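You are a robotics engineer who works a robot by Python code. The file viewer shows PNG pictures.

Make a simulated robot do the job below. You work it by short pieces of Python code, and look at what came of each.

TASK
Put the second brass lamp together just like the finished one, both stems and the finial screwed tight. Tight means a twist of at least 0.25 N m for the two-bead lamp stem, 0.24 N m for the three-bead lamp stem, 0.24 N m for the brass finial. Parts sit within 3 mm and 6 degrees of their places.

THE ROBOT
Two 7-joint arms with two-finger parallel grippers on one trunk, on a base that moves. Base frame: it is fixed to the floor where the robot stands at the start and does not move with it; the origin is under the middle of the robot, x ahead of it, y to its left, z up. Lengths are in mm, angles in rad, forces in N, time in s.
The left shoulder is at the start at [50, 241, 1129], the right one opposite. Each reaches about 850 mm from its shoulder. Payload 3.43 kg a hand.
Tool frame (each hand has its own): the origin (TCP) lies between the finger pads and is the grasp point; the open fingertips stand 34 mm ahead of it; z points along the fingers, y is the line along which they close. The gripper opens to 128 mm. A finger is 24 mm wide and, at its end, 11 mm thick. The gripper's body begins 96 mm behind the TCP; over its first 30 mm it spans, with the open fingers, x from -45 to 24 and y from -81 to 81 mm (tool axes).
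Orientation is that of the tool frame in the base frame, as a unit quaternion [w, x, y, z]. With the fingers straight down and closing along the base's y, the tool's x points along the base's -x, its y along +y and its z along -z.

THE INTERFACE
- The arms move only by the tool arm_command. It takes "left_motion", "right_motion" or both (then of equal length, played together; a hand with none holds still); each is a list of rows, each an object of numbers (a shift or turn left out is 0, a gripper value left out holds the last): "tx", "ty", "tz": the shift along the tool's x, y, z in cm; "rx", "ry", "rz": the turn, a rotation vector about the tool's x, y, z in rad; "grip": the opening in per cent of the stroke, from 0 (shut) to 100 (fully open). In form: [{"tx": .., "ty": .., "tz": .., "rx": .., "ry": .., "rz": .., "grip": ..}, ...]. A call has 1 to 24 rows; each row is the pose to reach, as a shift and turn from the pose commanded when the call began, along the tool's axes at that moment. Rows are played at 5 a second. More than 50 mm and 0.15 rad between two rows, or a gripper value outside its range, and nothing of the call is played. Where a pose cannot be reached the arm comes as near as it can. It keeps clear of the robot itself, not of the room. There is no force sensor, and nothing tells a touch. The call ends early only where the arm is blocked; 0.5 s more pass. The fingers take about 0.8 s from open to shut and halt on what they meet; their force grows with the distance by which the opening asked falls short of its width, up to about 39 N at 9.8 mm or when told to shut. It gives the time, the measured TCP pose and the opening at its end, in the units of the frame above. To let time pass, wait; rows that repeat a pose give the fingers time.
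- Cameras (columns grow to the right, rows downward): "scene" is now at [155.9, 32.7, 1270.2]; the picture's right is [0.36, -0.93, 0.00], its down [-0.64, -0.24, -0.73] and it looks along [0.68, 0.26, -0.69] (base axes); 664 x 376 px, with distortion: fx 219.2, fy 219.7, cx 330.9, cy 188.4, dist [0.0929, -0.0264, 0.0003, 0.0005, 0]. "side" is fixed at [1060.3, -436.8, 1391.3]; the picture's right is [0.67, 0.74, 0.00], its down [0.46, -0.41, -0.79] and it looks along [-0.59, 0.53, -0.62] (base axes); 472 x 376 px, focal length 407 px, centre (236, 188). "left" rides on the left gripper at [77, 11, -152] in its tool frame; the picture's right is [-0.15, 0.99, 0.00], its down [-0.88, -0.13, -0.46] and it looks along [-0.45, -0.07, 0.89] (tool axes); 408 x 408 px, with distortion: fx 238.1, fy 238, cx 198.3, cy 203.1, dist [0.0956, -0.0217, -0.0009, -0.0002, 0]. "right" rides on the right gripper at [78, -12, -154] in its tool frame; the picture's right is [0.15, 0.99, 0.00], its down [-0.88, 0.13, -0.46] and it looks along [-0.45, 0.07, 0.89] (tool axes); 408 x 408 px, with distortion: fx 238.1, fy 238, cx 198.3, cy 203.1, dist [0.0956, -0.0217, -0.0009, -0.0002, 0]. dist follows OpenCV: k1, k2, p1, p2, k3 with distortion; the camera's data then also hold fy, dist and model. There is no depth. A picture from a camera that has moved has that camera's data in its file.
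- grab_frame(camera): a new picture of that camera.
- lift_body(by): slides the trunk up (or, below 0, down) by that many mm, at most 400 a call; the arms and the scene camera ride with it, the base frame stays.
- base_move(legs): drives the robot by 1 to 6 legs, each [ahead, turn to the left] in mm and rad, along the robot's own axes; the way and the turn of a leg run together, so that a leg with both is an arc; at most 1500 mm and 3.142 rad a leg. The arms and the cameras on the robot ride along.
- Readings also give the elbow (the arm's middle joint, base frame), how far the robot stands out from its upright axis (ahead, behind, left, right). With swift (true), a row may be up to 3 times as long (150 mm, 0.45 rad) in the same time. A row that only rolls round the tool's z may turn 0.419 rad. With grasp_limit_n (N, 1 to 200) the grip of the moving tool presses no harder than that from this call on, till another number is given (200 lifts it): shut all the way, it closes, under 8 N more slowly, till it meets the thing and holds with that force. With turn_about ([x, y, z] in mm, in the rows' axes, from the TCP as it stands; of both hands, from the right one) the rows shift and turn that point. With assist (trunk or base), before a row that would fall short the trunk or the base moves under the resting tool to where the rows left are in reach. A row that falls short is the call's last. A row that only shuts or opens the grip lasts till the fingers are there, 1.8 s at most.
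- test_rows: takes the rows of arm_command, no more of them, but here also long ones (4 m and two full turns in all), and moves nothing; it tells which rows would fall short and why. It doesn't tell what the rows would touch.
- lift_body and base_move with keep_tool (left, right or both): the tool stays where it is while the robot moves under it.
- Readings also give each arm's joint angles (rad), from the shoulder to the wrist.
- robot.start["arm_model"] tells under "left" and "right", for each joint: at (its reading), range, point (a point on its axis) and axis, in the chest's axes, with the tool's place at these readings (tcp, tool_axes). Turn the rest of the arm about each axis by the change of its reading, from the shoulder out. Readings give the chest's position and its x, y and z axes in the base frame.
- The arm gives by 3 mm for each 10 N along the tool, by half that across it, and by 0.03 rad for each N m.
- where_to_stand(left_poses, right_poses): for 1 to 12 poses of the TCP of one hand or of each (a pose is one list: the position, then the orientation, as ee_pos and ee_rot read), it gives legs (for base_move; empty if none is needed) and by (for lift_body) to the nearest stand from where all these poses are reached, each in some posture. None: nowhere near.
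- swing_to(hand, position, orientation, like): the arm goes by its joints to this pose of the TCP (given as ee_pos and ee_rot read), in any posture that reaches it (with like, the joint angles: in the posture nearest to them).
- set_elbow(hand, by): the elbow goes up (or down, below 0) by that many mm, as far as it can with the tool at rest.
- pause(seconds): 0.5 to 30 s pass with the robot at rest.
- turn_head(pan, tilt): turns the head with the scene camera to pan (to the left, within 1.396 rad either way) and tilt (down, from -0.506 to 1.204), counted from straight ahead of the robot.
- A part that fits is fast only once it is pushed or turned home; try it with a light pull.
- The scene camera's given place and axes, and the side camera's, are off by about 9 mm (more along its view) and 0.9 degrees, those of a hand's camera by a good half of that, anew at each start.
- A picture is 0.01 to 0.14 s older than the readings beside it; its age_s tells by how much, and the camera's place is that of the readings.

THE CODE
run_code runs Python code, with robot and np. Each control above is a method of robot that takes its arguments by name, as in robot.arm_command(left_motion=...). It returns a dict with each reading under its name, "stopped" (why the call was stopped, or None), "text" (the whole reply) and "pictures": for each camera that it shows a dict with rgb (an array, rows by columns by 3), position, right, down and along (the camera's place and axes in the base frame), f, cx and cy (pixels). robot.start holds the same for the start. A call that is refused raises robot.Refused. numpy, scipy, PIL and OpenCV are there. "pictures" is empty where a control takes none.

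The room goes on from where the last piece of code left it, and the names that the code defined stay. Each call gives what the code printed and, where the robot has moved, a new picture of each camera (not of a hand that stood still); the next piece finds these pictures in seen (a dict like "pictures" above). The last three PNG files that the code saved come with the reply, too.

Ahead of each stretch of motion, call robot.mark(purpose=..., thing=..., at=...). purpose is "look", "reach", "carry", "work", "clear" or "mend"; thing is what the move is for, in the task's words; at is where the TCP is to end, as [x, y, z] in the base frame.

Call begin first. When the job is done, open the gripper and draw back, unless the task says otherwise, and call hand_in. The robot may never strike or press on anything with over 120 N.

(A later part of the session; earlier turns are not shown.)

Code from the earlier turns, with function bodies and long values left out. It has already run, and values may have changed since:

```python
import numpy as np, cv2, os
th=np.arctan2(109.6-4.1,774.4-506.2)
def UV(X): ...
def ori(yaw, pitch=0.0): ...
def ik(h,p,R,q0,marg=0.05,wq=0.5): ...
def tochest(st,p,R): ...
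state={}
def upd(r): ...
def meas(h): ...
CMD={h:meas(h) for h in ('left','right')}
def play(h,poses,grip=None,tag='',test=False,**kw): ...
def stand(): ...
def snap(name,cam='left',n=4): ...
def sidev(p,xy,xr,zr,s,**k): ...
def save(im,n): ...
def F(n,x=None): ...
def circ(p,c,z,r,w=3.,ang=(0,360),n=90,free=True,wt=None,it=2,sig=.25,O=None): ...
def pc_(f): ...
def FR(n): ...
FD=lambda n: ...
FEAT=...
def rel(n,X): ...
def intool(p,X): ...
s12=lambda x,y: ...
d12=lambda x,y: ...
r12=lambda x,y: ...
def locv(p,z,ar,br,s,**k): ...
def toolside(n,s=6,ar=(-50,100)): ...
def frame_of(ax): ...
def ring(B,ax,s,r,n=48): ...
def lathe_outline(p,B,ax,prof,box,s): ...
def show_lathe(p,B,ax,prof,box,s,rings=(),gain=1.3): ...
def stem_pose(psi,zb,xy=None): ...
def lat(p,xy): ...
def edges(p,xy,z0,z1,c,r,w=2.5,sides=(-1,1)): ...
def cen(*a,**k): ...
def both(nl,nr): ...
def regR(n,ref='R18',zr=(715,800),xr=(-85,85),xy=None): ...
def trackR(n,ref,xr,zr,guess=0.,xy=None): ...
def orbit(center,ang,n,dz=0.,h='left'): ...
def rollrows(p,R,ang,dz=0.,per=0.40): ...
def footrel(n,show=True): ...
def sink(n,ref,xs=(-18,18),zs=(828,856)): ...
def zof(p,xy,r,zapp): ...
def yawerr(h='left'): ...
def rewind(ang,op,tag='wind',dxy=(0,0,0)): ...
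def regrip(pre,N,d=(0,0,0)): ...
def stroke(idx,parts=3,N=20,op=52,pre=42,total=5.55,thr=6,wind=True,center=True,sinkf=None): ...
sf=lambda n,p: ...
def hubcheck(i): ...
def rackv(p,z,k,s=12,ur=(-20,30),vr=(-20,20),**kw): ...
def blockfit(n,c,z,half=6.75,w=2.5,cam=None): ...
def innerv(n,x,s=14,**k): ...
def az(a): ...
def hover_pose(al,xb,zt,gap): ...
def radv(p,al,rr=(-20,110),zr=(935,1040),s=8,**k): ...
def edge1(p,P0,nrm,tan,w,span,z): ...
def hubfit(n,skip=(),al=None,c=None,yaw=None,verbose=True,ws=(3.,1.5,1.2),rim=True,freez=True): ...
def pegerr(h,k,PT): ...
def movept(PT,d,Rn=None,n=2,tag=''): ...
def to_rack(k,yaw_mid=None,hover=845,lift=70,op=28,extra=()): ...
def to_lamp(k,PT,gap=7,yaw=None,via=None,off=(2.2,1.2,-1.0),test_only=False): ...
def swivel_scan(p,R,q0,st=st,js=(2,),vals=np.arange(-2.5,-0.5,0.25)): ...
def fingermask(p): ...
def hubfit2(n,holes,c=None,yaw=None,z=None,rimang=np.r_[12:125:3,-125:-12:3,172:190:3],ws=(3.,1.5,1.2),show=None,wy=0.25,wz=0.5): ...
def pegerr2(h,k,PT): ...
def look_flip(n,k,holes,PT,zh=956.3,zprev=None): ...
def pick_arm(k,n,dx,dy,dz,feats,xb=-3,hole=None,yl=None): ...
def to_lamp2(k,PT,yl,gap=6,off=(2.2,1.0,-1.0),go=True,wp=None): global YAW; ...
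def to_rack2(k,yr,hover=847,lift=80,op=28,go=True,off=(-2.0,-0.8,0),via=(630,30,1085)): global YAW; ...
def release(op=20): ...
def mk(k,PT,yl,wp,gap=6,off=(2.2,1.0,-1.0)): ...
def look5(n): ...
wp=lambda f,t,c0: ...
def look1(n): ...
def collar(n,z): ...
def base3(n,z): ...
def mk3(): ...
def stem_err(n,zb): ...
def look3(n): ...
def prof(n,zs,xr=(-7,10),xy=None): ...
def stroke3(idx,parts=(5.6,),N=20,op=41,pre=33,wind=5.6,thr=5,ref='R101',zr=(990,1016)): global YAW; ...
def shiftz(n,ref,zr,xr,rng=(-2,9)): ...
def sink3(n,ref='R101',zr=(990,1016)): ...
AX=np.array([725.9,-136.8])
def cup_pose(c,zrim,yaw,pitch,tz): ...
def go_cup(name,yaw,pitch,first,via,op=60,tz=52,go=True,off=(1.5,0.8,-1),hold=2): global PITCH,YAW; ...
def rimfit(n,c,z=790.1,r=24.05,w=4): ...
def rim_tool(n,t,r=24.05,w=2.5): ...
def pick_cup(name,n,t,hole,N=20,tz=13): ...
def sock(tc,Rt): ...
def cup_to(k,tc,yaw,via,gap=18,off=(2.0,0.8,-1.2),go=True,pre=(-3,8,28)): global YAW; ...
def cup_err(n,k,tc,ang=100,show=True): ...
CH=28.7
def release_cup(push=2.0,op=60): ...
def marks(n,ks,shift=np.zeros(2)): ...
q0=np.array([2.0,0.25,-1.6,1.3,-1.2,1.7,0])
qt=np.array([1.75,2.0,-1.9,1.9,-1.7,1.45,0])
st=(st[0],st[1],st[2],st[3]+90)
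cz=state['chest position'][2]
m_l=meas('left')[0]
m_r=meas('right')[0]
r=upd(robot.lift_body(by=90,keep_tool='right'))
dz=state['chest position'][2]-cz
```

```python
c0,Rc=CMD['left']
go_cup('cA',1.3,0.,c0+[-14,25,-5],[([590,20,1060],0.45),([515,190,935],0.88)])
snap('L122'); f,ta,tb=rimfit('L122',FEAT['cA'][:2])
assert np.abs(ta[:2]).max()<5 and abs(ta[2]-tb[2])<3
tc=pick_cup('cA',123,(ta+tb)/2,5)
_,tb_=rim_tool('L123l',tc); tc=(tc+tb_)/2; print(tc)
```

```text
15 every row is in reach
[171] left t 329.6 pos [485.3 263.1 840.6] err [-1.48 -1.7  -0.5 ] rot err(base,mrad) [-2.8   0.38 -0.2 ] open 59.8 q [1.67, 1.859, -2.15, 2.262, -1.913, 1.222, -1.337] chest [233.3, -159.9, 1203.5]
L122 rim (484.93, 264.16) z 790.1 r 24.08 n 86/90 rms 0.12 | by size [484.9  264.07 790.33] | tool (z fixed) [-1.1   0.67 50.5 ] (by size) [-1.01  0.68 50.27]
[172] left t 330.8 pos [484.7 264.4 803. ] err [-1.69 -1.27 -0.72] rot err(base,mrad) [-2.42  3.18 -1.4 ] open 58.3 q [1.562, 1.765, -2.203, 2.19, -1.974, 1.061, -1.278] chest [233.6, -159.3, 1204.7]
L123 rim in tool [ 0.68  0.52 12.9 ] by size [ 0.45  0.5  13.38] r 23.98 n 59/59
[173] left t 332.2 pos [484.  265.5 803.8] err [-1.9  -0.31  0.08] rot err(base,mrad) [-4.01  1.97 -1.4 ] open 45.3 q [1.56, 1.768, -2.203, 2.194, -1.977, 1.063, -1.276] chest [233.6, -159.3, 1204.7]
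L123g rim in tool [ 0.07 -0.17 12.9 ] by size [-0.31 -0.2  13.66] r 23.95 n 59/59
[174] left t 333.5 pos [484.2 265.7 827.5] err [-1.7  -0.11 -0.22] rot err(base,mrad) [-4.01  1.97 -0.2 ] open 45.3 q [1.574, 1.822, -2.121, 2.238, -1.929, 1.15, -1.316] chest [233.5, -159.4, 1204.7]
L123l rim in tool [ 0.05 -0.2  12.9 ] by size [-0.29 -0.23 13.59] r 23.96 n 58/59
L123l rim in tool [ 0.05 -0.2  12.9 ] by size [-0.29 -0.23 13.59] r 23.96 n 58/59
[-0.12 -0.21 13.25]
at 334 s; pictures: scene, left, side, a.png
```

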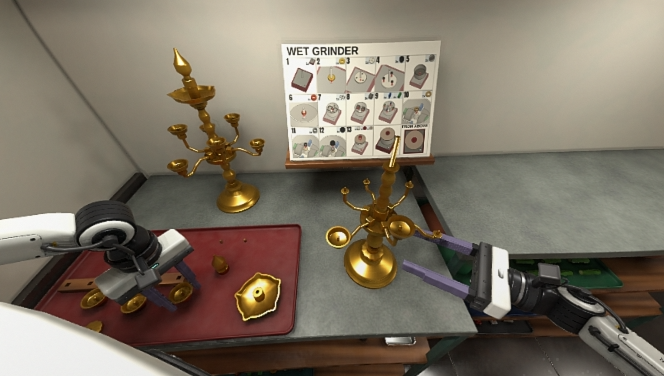

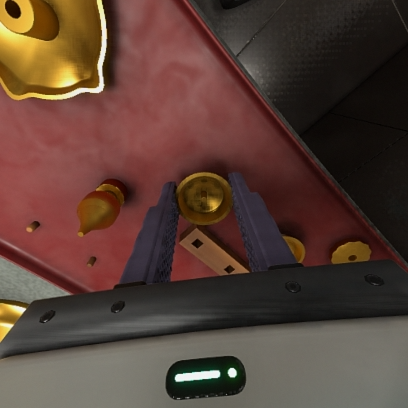

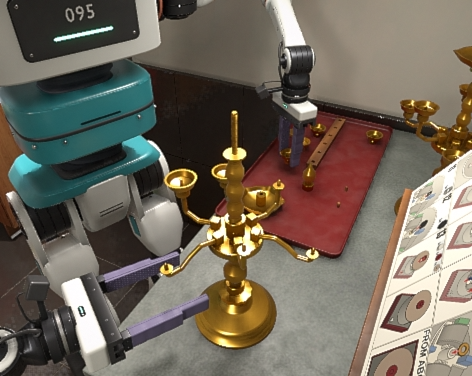

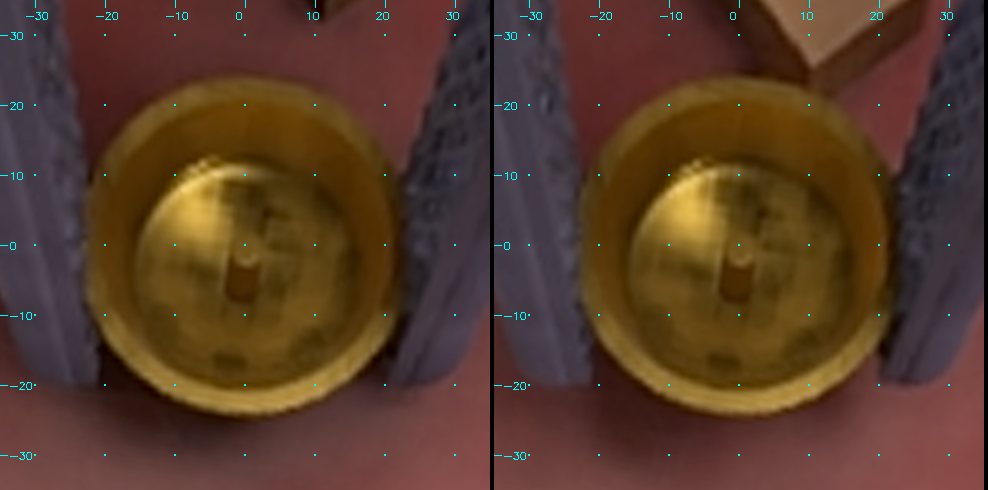

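```python
ps=cup_to(5,tc,1.45,[([530,120,990],0.3),([590,-60,1092],0.6),([625,-200,1100],0.85)],gap=30,pre=(-14,2,42),go=False)
for p_,R_ in ps: print(np.round(p_),'d to cup4 %.0f'%np.linalg.norm(p_[:2]-FEAT['q4'][:2]),'socket z %.0f'%(p_[2]-42),'r %.0f'%np.linalg.norm(p_[:2]-AX))
```

```text
21 every row is in reach
[486. 260. 851.] d to cup4 464 socket z 809 r 463
[490. 240. 885.] d to cup4 444 socket z 843 r 445
[500. 211. 910.] d to cup4 413 socket z 868 r 415
[510. 182. 936.] d to cup4 383 socket z 894 r 385
[519. 152. 962.] d to cup4 352 socket z 920 r 355
[529. 123. 987.] d to cup4 321 socket z 945 r 326
[ 540.   90. 1007.] d to cup4 286 socket z 965 r 293
[ 551.   56. 1026.] d to cup4 251 socket z 984 r 260
[ 562.   23. 1045.] d to cup4 216 socket z 1003 r 228
[ 574.  -11. 1064.] d to cup4 180 socket z 1022 r 198
[ 585.  -44. 1083.] d to cup4 145 socket z 1041 r 169
[ 595.  -81. 1093.] d to cup4 108 socket z 1051 r 142
[ 605. -120. 1095.] d to cup4 70 socket z 1053 r 122
[ 615. -159. 1098.] d to cup4 38 socket z 1056 r 113
[ 626. -197. 1099.] d to cup4 32 socket z 1057 r 116
[ 658. -221. 1093.] d to cup4 47 socket z 1051 r 109
[ 691. -243. 1086.] d to cup4 80 socket z 1044 r 112
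[ 715. -254. 1060.] d to cup4 103 socket z 1018 r 118
[ 721. -255. 1045.] d to cup4 107 socket z 1003 r 118
[ 721. -255. 1040.] d to cup4 107 socket z 998 r 118
at 334 s; pictures: scene, side
```

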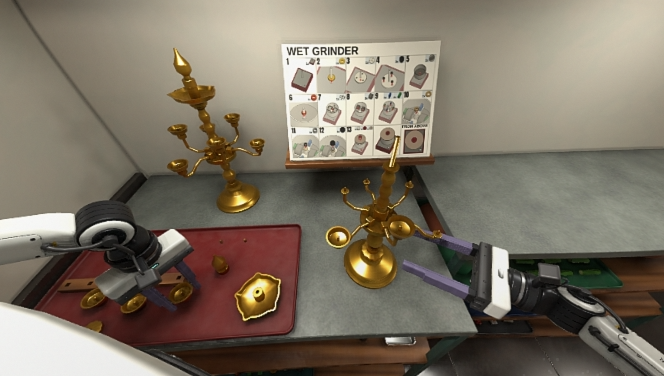

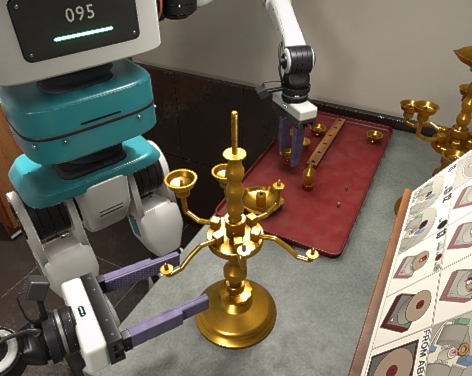

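```python
cup_to(5,tc,1.45,[([530,120,990],0.3),([590,-60,1092],0.6),([625,-200,1100],0.85)],gap=30,pre=(-14,2,42))
snap('L124'); snap('R124','right'); rim_tool('L124',tc); e=cup_err('L124',5,tc,ang=85)
m0=marks('L124',[(4,'cup'),(0,'plate')])
save(sidev(FR('R124'),FEAT['q5'][:2],(-40,40),(940,1020),8,gain=1.3),'a.png')
```

```text
21 every row is in reach
[175] left t 337.9 pos [ 718.4 -259.2 1043.3] err [-2.31 -4.12  2.95] rot err(base,mrad) [-1.5  -1.33 -6.51] open 45.3 q [1.808, -0.122, -1.681, 1.037, -1.297, 1.571, -0.517] chest [232.6, -160.0, 1203.8]
L124 rim in tool [-0.17 -0.15 13.25] by size [ 0.05 -0.13 12.81] r 24.11 n 56/59
L124 plate (717.32, -255.90) z 958.6 r 8.65 n 33/42 rms 0.23 socket - pin top [ 1.32 -3.24 31.75]
L124 4 cup (650.68, -171.64) z 1036.5 r 24.27 n 51/90 rms 0.31 by size [ 651.13 -173.22 1038.04]
L124 0 plate (794.07, -181.20) z 1007.8 r 8.92 n 47/90 rms 0.30 by size [ 791.25 -186.06 1013.67]
at 338 s; pictures: scene, left, side, b.png, a.png
```

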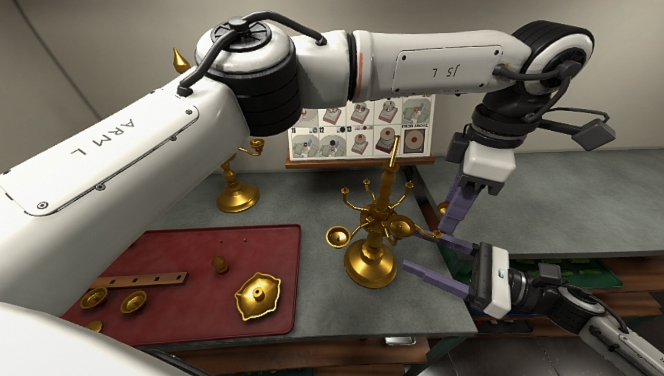

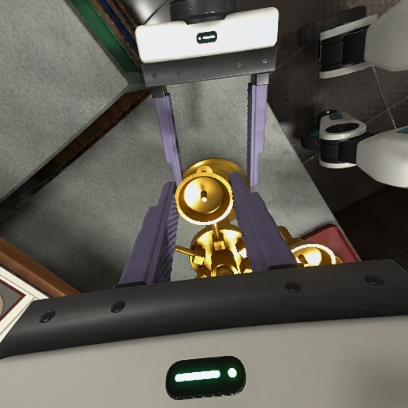

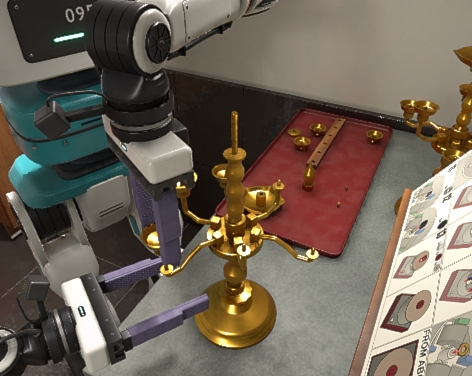

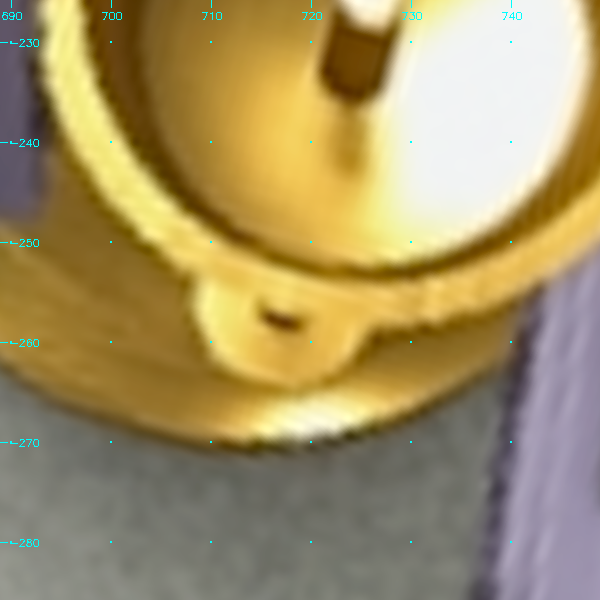

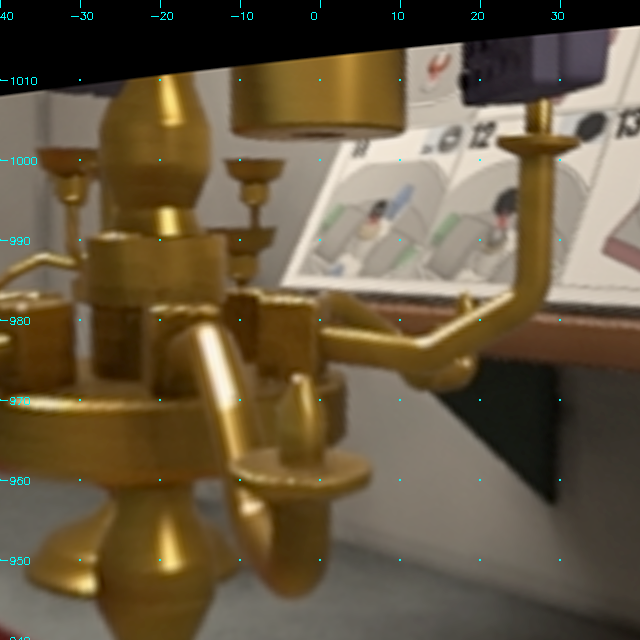

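```python
c0,Rc=CMD['left']; d=np.array([-0.9,0.4,0])
play('left',[(c0+d+[0,0,z],Rc) for z in (-10,-21,-27)],tag='to pin tip')
snap('L125'); snap('R125','right')
def track_lamp(n,ref,e0,ks):
    a=marks(ref,ks); b=marks(n,ks)
    for k in b:
        if k in a: print(k,'hand moved',a[k]-b[k],'-> err',e0+a[k]-b[k])
track_lamp('L125','L124',e,[(4,'cup')])
for n in ('L124','L125'):
    p=F(n); f=circ(p,AX,765,74.44,4,ang=[(225,300)],free=False,wt=(0,0,-1)); print(n,'foot',pc_(f),p['tcp'])
print('socket',cen(FR('R125'),FEAT['q5'][:2],978,984,-2,10.7,3),'plate',cen(FR('R125'),FEAT['q5'][:2],961,961.8,-2.5,8.7,2))
save(sidev(FR('R125'),FEAT['q5'][:2],(-30,30),(945,1000),12,gain=1.3),'a.png')
```

```text
[176] left t 339.0 pos [ 716.3 -255.9 1015.2] err [-3.51 -1.22  1.85] rot err(base,mrad) [-1.33  1.5  -6.51] open 45.3 q [1.765, -0.103, -1.709, 1.089, -1.326, 1.522, -0.49] chest [232.7, -160.1, 1203.8]
L124 4 cup (650.68, -171.64) z 1036.5 r 24.27 n 51/90 rms 0.31 by size [ 651.13 -173.22 1038.04]
L125 4 cup (648.86, -175.01) z 1036.5 r 24.13 n 36/90 rms 0.36 by size [ 649.04 -175.59 1036.99]
4 hand moved [ -0.28   6.67 -28.1 ] -> err [1.03 3.43 3.65]
L124 foot (724.92, -139.90) z 765.0 r 74.44 n 15/18 rms 0.28 [ 718.4 -259.2 1043.3]
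L125 foot (725.64, -138.95) z 765.0 r 74.44 n 18/18 rms 0.18 [ 716.3 -255.9 1015.2]
socket (-3.97, 10.82) plate (-2.32, 8.94)
at 339 s; pictures: scene, left, side, a.png
```

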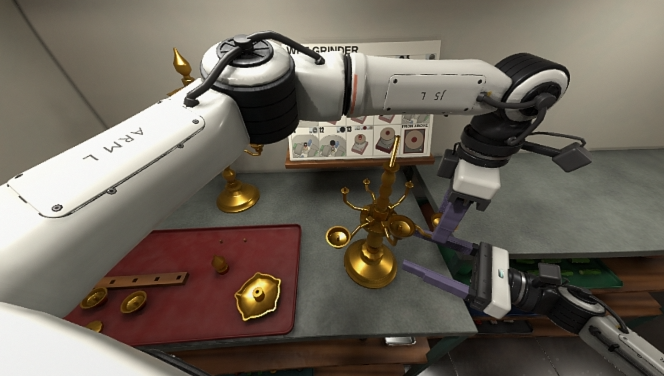

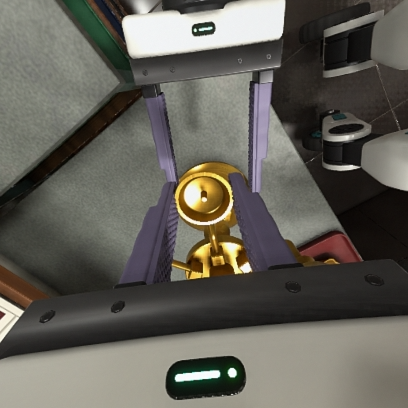

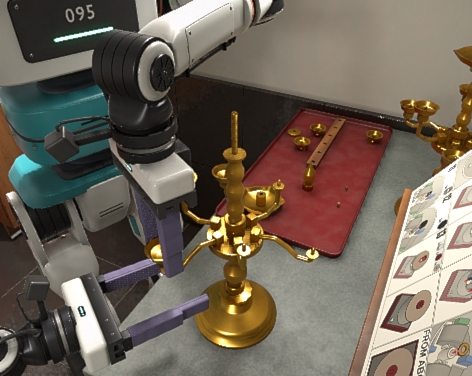

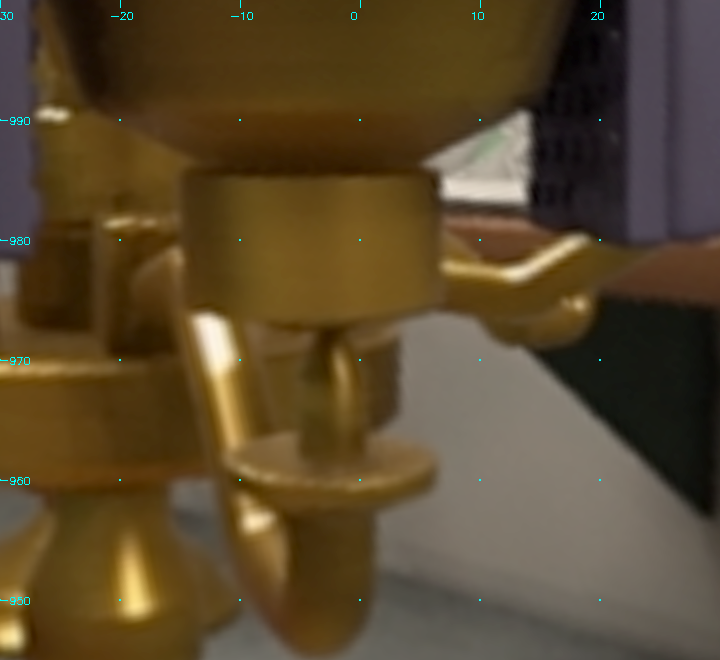

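```python
c0,Rc=CMD['left']; d=np.array([1.0,-0.1,0])
play('left',[(c0+d+[0,0,z],Rc) for z in (-0.5,-3,-7,-11)],tag='onto pin')
snap('L126'); snap('R126','right'); rim_tool('L126',tc)
print('socket',cen(FR('R126'),FEAT['q5'][:2],966,972,-2,10.7,3))
save(sidev(FR('R126'),FEAT['q5'][:2],(-30,30),(945,1000),12,gain=1.3),'a.png')
```

```text
[177] left t 340.1 pos [ 715.1 -254.4 1003.6] err [-5.71  0.38  1.25] rot err(base,mrad) [-1.5  -1.33 -6.51] open 45.3 q [1.749, -0.106, -1.719, 1.089, -1.337, 1.504, -0.489] chest [232.7, -160.0, 1203.8]
L126 rim in tool [-0.22 -0.26 13.25] by size [ 0.71 -0.17 11.4 ] r 24.31 n 51/59
socket (-3.4, 11.19)
at 340 s; pictures: scene, left, side, a.png
```

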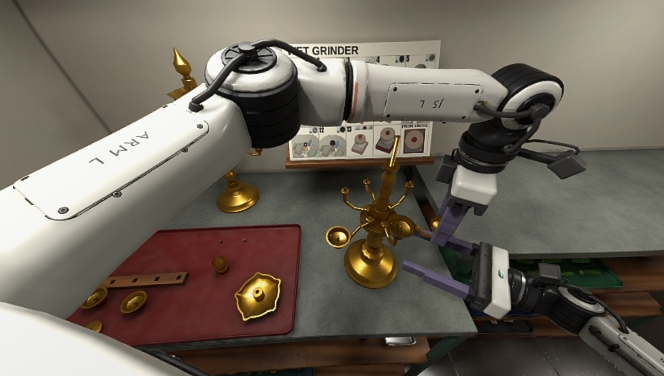

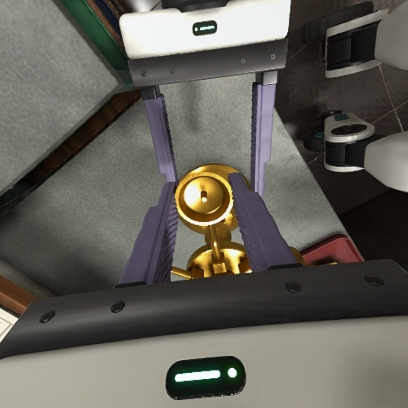

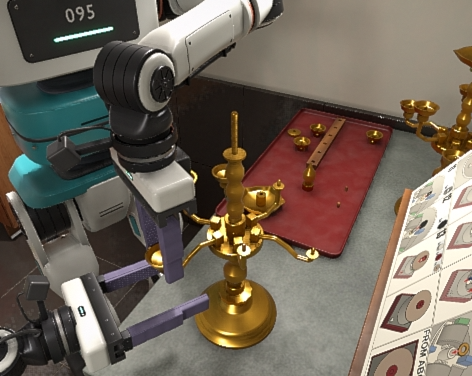

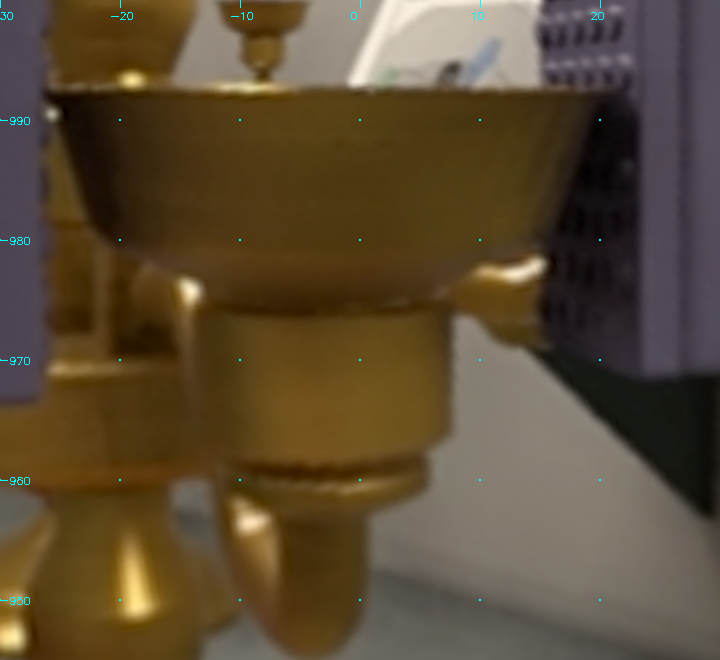

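```python
release_cup(push=3.2)
c0,Rc=CMD['left']
go_cup('cB',2.9,0.,c0+[0,0,88],[([640,-205,1097],0.15),([590,-60,1085],0.35),([490,230,950],0.85)],op=58)
snap('L127'); snap('R127','right'); f,ta,tb=rimfit('L127',FEAT['cB'][:2])
save(sidev(FR('R127'),FEAT['q5'][:2],(-30,30),(945,1000),12,gain=1.3),'b.png')
assert np.abs(ta[:2]).max()<5 and abs(ta[2]-tb[2])<3
tc=pick_cup('cB',128,(ta+tb)/2,0)
_,tb_=rim_tool('L128l',tc); tc=(tc+tb_)/2; print(tc)
```

```text
[178] left t 340.7 pos [ 717.4 -256.4 1000.5] err [-3.41 -1.62  1.35] rot err(base,mrad) [-1.5  -1.33 -5.19] open 45.3 q [1.742, -0.106, -1.723, 1.084, -1.34, 1.501, -0.492] chest [232.5, -160.0, 1203.8]
[179] left t 341.5 pos [ 717.3 -257.1 1003.8] err [-3.51 -2.32  1.45] rot err(base,mrad) [-1.5  -1.33 -6.51] open 60.4 q [1.747, -0.106, -1.719, 1.084, -1.337, 1.504, -0.492] chest [232.6, -160.0, 1203.8]
22 every row is in reach
[180] left t 346.2 pos [440.7 367.6 838.5] err [-3.7  -1.32 -2.6 ] rot err(base,mrad) [-1.75  2.23 -5.13] open 58.5 q [1.859, 2.159, -2.169, 2.051, -1.881, 1.337, -0.236] chest [234.3, -158.9, 1205.5]
L127 rim (439.27, 368.44) z 790.1 r 24.04 n 90/90 rms 0.13 | by size [439.22 368.45 789.99] | tool (z fixed) [-1.54 -0.54 48.4 ] (by size) [-1.58 -0.54 48.51]
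[181] left t 347.4 pos [440.1 367.9 804.7] err [-3.29 -1.51 -0.94] rot err(base,mrad) [-1.99  0.24 -5.13] open 55.6 q [1.857, 2.126, -2.285, 2.0, -1.92, 1.216, -0.223] chest [234.3, -158.9, 1205.4]
L128 rim in tool [ 0.64 -0.53 14.6 ] by size [ 0.44 -0.55 15.01] r 23.99 n 59/59
[182] left t 348.4 pos [440.1 367.9 804.7] err [-3.29 -1.51 -0.94] rot err(base,mrad) [ 1.74 -2.23  3.05] open 45.8 q [1.857, 2.128, -2.285, 2.0, -1.922, 1.216, -0.215] chest [234.3, -158.9, 1205.4]
L128g rim in tool [ 0.67 -0.19 14.6 ] by size [ 0.45 -0.21 15.05] r 23.99 n 59/59
[183] left t 349.9 pos [441.6 367.4 829.8] err [-1.79 -2.01  0.16] rot err(base,mrad) [ 1.74 -2.23  3.05] open 45.8 q [1.826, 2.147, -2.173, 2.046, -1.881, 1.295, -0.223] chest [233.2, -159.5, 1202.1]
L128l rim in tool [ 0.65 -0.21 14.6 ] by size [ 0.37 -0.23 15.17] r 23.97 n 59/59
L128l rim in tool [ 0.65 -0.21 14.6 ] by size [ 0.37 -0.23 15.17] r 23.97 n 59/59
[ 0.51 -0.22 14.89]
at 350 s; pictures: scene, left, side, b.png, a.png
```

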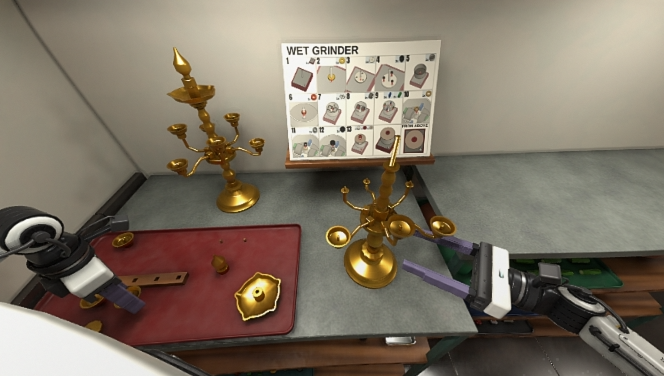

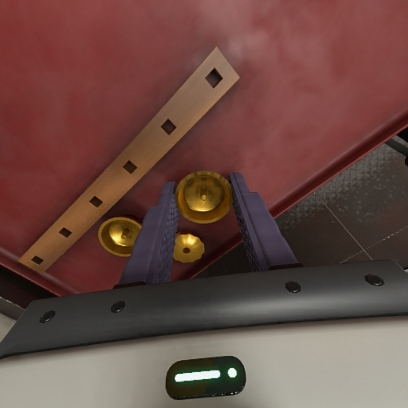

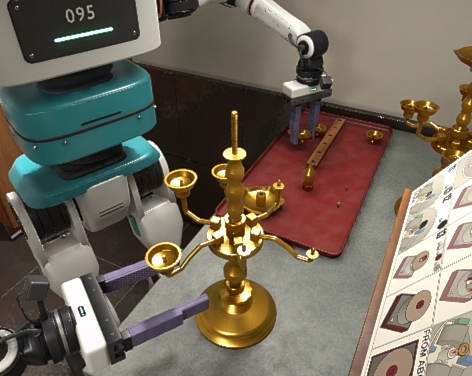

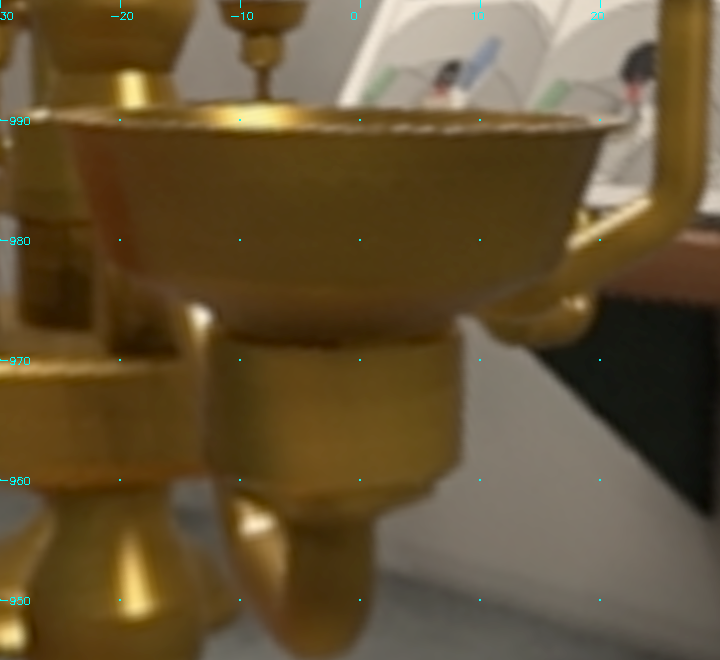

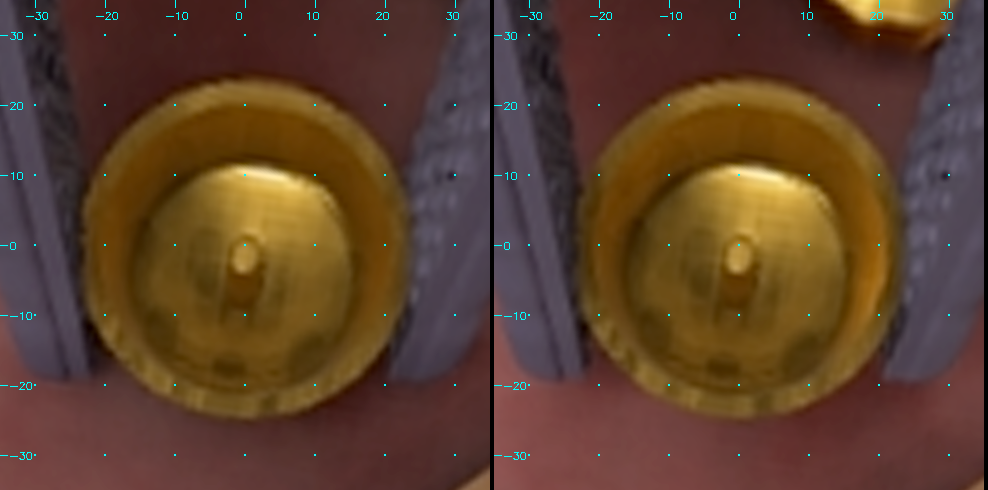

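```python
via=[([560,200,985],0.3),([730,30,1095],0.7),([815,-70,1108],0.9)]
ps=cup_to(0,tc,2.6,via,gap=30,pre=(10,28,16),go=False)
for p_,R_ in ps: print(np.round(p_),'socket z %.0f'%(p_[2]-44),'r %.0f'%np.linalg.norm(p_[:2]-AX),'cam uv',np.round(UV(p_+R_@[110,0,-160])),'finial d %.0f'%np.linalg.norm(p_[:2]-[574,242]))
```

```text
22 every row is in reach
[443. 363. 853.] socket z 809 r 574 cam uv [ 635.  112. 1013.] finial d 178
[454. 343. 885.] socket z 841 r 551 cam uv [ 637.   88. 1045.] finial d 157
[475. 314. 905.] socket z 861 r 516 cam uv [ 645.   52. 1065.] finial d 122
[497. 285. 925.] socket z 881 r 480 cam uv [ 653.   16. 1085.] finial d 89
[518. 257. 945.] socket z 901 r 445 cam uv [ 662.  -20. 1105.] finial d 58
[539. 228. 965.] socket z 921 r 410 cam uv [ 670.  -55. 1125.] finial d 37
[561. 199. 985.] socket z 941 r 374 cam uv [ 679.  -91. 1145.] finial d 44
[ 587.  173. 1003.] socket z 959 r 339 cam uv [ 692. -127. 1163.] finial d 70
[ 614.  146. 1020.] socket z 976 r 305 cam uv [ 705. -163. 1180.] finial d 103
[ 640.  120. 1037.] socket z 993 r 271 cam uv [ 719. -199. 1197.] finial d 139
[ 666.   94. 1054.] socket z 1010 r 238 cam uv [ 732. -234. 1214.] finial d 175
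[ 693.   67. 1071.] socket z 1027 r 207 cam uv [ 746. -270. 1231.] finial d 211
[ 719.   41. 1088.] socket z 1044 r 178 cam uv [ 759. -305. 1248.] finial d 248
[ 746.   12. 1097.] socket z 1053 r 150 cam uv [ 772. -344. 1257.] finial d 287
[ 772.  -20. 1101.] socket z 1057 r 126 cam uv [ 783. -384. 1261.] finial d 328
[ 799.  -51. 1105.] socket z 1061 r 113 cam uv [ 795. -424. 1265.] finial d 369
[ 814.  -87. 1108.] socket z 1064 r 101 cam uv [ 795. -464. 1268.] finial d 407
[ 811. -128. 1107.] socket z 1063 r 86 cam uv [ 776. -502. 1267.] finial d 439
[ 804. -168. 1102.] socket z 1058 r 84 cam uv [ 754. -537. 1262.] finial d 470
[ 799. -182. 1096.] socket z 1052 r 86 cam uv [ 744. -549. 1256.] finial d 480
[ 799. -182. 1091.] socket z 1047 r 86 cam uv [ 744. -549. 1251.] finial d 480
at 350 s; pictures: scene, side
```

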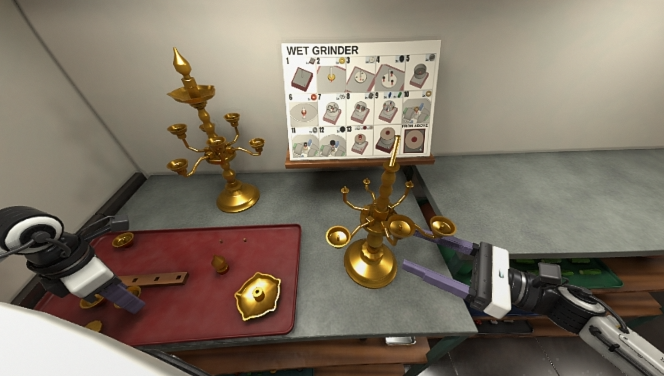

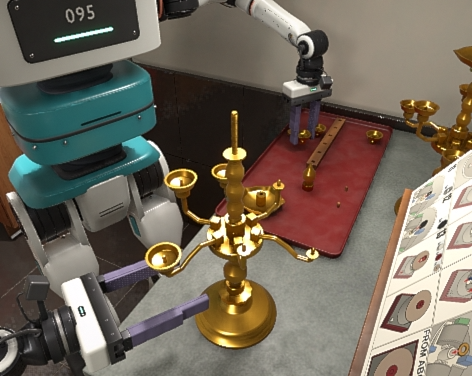

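```python
cup_to(0,tc,2.6,via,gap=30,pre=(10,28,16))
snap('L129'); snap('R129','right'); rim_tool('L129',tc); e=cup_err('L129',0,tc,ang=85)
m0=marks('L129',[(5,'cup'),(1,'plate')])
save(sidev(FR('R129'),FEAT['q0'][:2],(-40,40),(980,1060),8,gain=1.3),'a.png')
```

```text
22 every row is in reach
[184] left t 354.5 pos [ 795.7 -184.2 1091. ] err [-3.44 -2.2  -0.19] rot err(base,mrad) [ 1.93 -0.53 -0.73] open 45.8 q [1.869, -0.072, -1.731, 0.756, -1.237, 1.667, 0.312] chest [234.2, -159.4, 1204.1]
L129 rim in tool [ 0.5  -0.09 14.89] by size [ 0.58 -0.08 14.71] r 24.07 n 53/59
L129 plate (796.36, -183.82) z 1007.8 r 8.65 n 37/42 rms 0.15 socket - pin top [-0.11 -0.44 28.61]
L129 5 cup (719.11, -257.14) z 987.3 r 23.72 n 37/90 rms 0.30 by size [ 717.07 -257.44  983.62]
L129 1 plate (833.09, -82.88) z 958.6 r 8.74 n 87/90 rms 0.23 by size [833.42 -84.41 961.54]
at 354 s; pictures: scene, left, side, b.png, a.png
```

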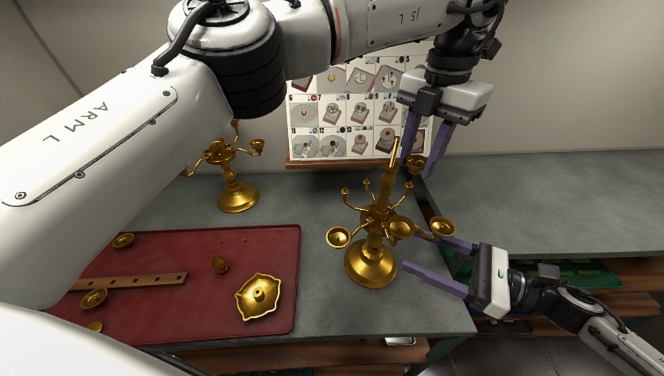

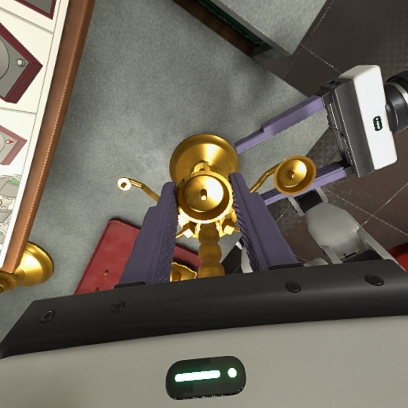

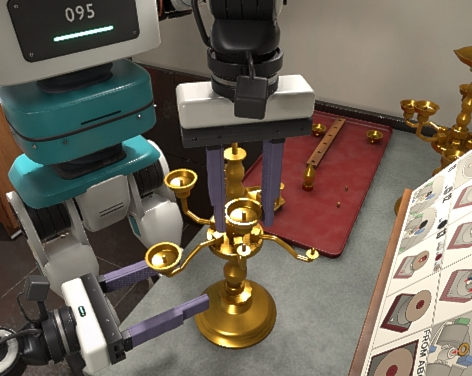

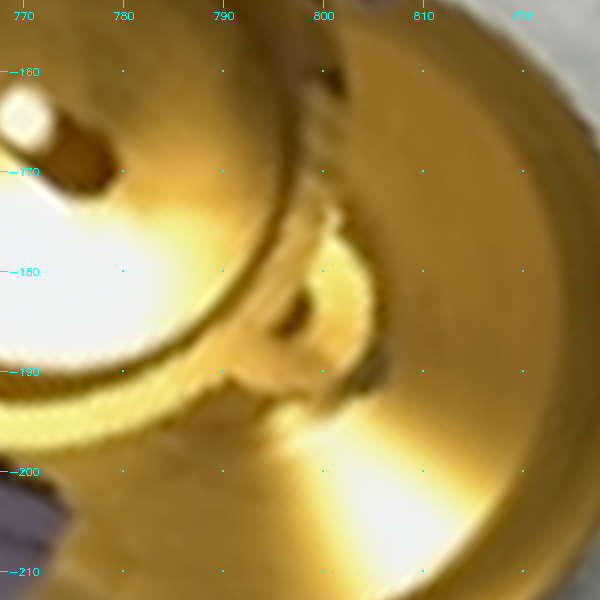

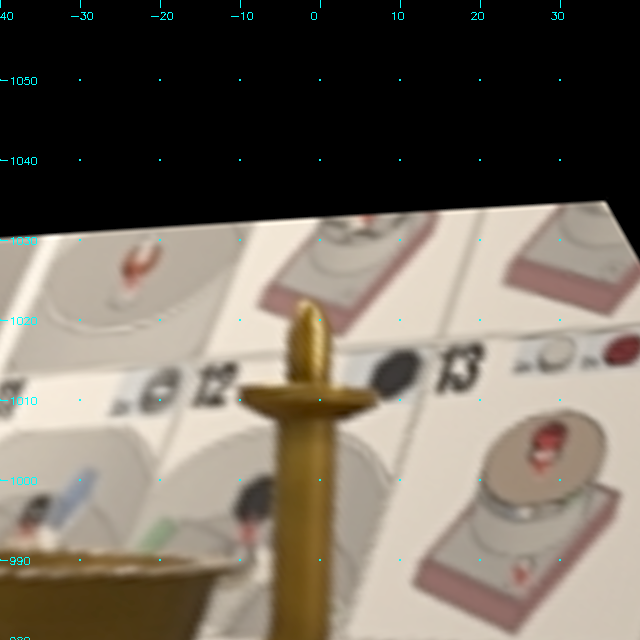

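```python
c0,Rc=CMD['left']
play('left',[(c0+[0,0,z],Rc) for z in (-10,-20,-26)],tag='to pin tip')
snap('L130'); snap('R130','right')
track_lamp('L130','L129',e,[(5,'cup'),(1,'plate')])
print('socket',cen(FR('R130'),FEAT['q0'][:2],1026,1030,-1.5,10.7,3),'plate',cen(FR('R130'),FEAT['q0'][:2],1010,1011,-1.5,8.6,2))
save(sidev(FR('R130'),FEAT['q0'][:2],(-30,30),(995,1040),12,gain=1.3),'a.png')
```

```text
[185] left t 355.5 pos [ 797.7 -183.  1066.3] err [-1.44 -1.    1.11] rot err(base,mrad) [ 1.93 -0.53 -0.73] open 45.8 q [1.831, -0.047, -1.747, 0.81, -1.257, 1.618, 0.335] chest [234.1, -159.4, 1204.1]
L129 5 cup (719.11, -257.14) z 987.3 r 23.72 n 37/90 rms 0.30 by size [ 717.07 -257.44  983.62]
L129 1 plate (833.09, -82.88) z 958.6 r 8.74 n 87/90 rms 0.23 by size [833.42 -84.41 961.54]
L130 5 cup (716.91, -258.29) z 987.3 r 24.23 n 81/90 rms 0.24 by size [ 718.04 -258.11  989.09]
L130 1 plate (834.68, -82.49) z 958.6 r 8.85 n 87/90 rms 0.19 by size [835.42 -85.9  964.61]
5 hand moved [  4.2    2.35 -24.7 ] -> err [4.1  1.91 3.91]
1 hand moved [  0.41   0.81 -24.7 ] -> err [0.3  0.37 3.91]
socket (-3.11, 11.74) plate (-0.95, 9.68)
at 355 s; pictures: scene, left, side, a.png
```

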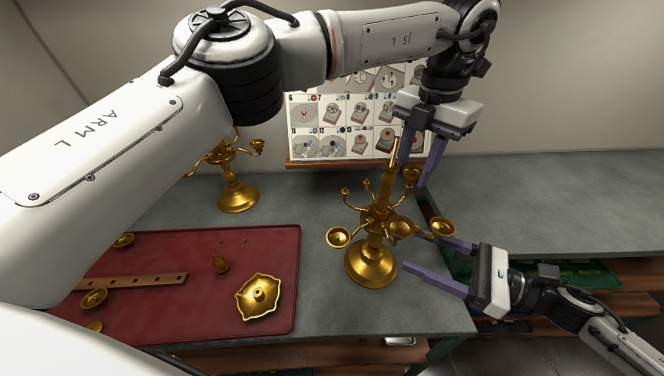

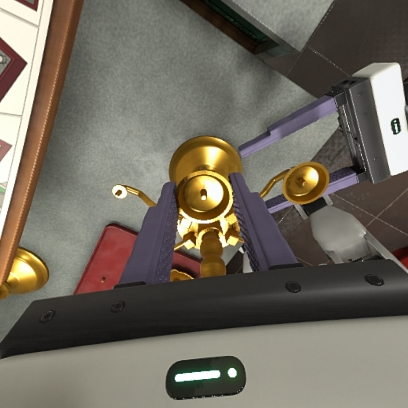

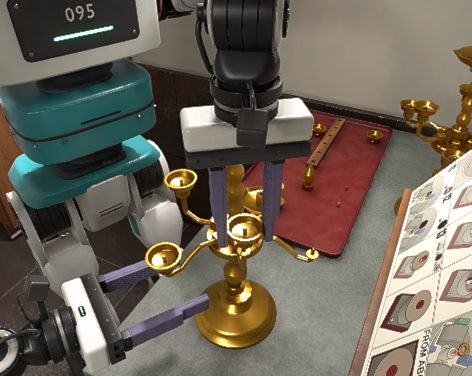

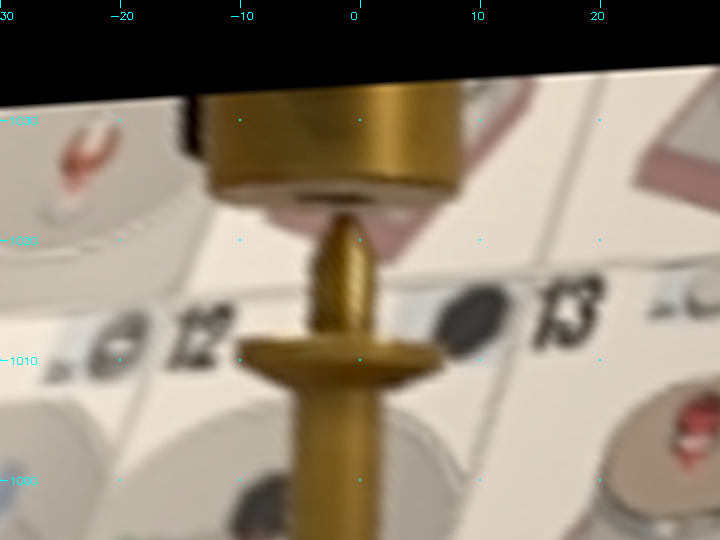

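```python
c0,Rc=CMD['left']; d=0.5*az(np.radians(-32))
play('left',[(c0+d+[0,0,z],Rc) for z in (-2,-5.5,-9,-12)],tag='onto pin')
snap('L131'); snap('R131','right'); rim_tool('L131',tc)
save(sidev(FR('R131'),FEAT['q0'][:2],(-30,30),(995,1040),12,gain=1.3),'a.png')
```

```text
[186] left t 356.7 pos [ 796.6 -183.1 1054.5] err [-2.96 -0.83  1.31] rot err(base,mrad) [ 1.93 -0.53 -0.73] open 45.8 q [1.813, -0.047, -1.752, 0.817, -1.264, 1.599, 0.34] chest [234.0, -159.4, 1204.1]
L131 rim in tool [ 0.49 -0.17 14.89] by size [ 0.6  -0.16 14.67] r 24.08 n 56/59
at 357 s; pictures: scene, left, side, a.png
```

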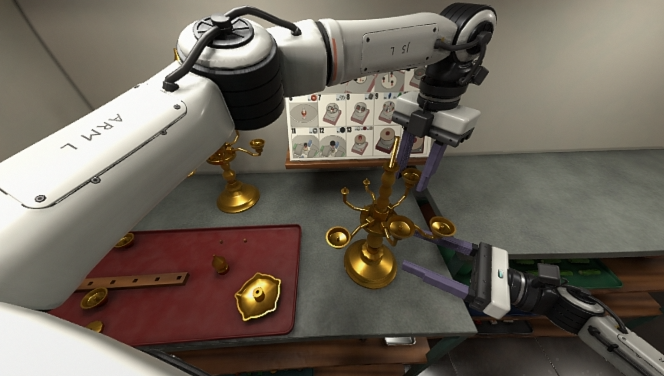

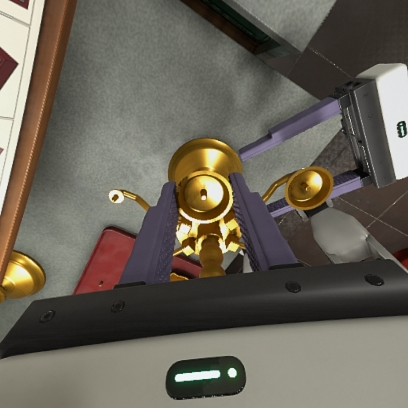

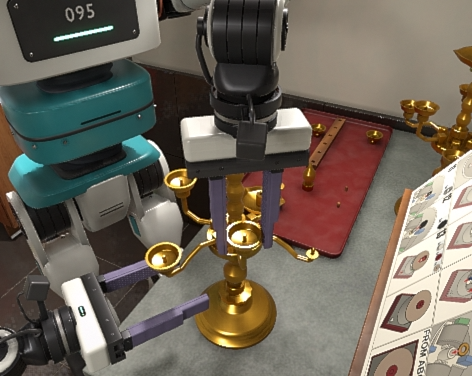

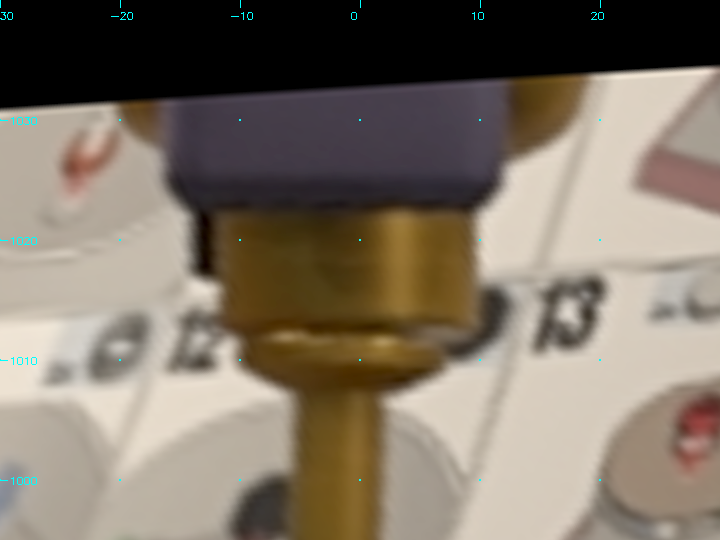

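```python
release_cup(push=2.0)
c0,Rc=CMD['left']
go_cup('cC',th+np.pi,0.,c0+[0,0,48],[([815,-80,1105],0.1),([730,30,1095],0.3),([510,290,945],0.85)],op=60)
snap('L132'); snap('R132','right'); f,ta,tb=rimfit('L132',FEAT['cC'][:2])
save(sidev(FR('R132'),FEAT['q0'][:2],(-30,30),(995,1040),12,gain=1.3),'b.png')
assert np.abs(ta[:2]).max()<5 and abs(ta[2]-tb[2])<3
tc=pick_cup('cC',133,(ta+tb)/2,1)
_,tb_=rim_tool('L133l',tc); tc=(tc+tb_)/2; print(tc)
```

```text
[187] left t 357.1 pos [ 795.9 -183.4 1051.8] err [-3.66 -1.13  0.61] rot err(base,mrad) [ 1.93 -0.53 -0.73] open 45.8 q [1.812, -0.047, -1.754, 0.819, -1.265, 1.597, 0.34] chest [234.0, -159.4, 1204.1]
[188] left t 357.9 pos [ 796.3 -183.1 1054.1] err [-3.26 -0.83  0.91] rot err(base,mrad) [ 1.93 -0.53 -0.73] open 60.0 q [1.815, -0.049, -1.752, 0.815, -1.264, 1.6, 0.339] chest [234.0, -159.4, 1204.1]
22 every row is in reach
[189] left t 362.7 pos [420.8 463.3 840.3] err [-4.08 -1.05 -0.8 ] rot err(base,mrad) [-2.34  1.59 -4.69] open 60.0 q [1.969, 2.197, -2.114, 1.733, -1.833, 1.403, 0.023] chest [233.1, -159.0, 1205.3]
L132 rim (421.06, 462.74) z 790.1 r 24.11 n 90/90 rms 0.12 | by size [421.26 462.8  790.61] | tool (z fixed) [ 0.09  0.52 50.2 ] (by size) [ 0.29  0.53 49.69]
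[190] left t 363.9 pos [422.7 461.  805.1] err [-2.49 -2.92  0.95] rot err(base,mrad) [-3.93 -0.74 -2.72] open 57.9 q [2.005, 2.176, -2.239, 1.682, -1.854, 1.307, 0.033] chest [232.2, -159.3, 1205.3]
L133 rim in tool [-0.71 -1.38 15.  ] by size [-0.61 -1.37 14.78] r 24.08 n 59/59
[191] left t 365.5 pos [421.4 460.8 803.8] err [-3.49 -3.89 -0.35] rot err(base,mrad) [-3.93 -0.74 -2.72] open 46.3 q [2.005, 2.176, -2.243, 1.681, -1.854, 1.304, 0.033] chest [232.2, -159.3, 1205.3]
L133g rim in tool [-1.11 -0.27 15.  ] by size [-0.58 -0.22 13.93] r 24.20 n 59/59
[192] left t 366.9 pos [423.5 463.3 827.8] err [-1.39 -1.39 -0.35] rot err(base,mrad) [-4.3   1.22 -2.72] open 46.3 q [1.967, 2.178, -2.155, 1.71, -1.829, 1.36, 0.033] chest [232.2, -159.4, 1205.3]
L133l rim in tool [-1.11 -0.3  15.  ] by size [-0.67 -0.26 14.13] r 24.17 n 58/59
L133l rim in tool [-1.11 -0.3  15.  ] by size [-0.67 -0.26 14.13] r 24.17 n 58/59
[-0.89 -0.28 14.56]
at 367 s; pictures: scene, left, side, b.png, a.png
```

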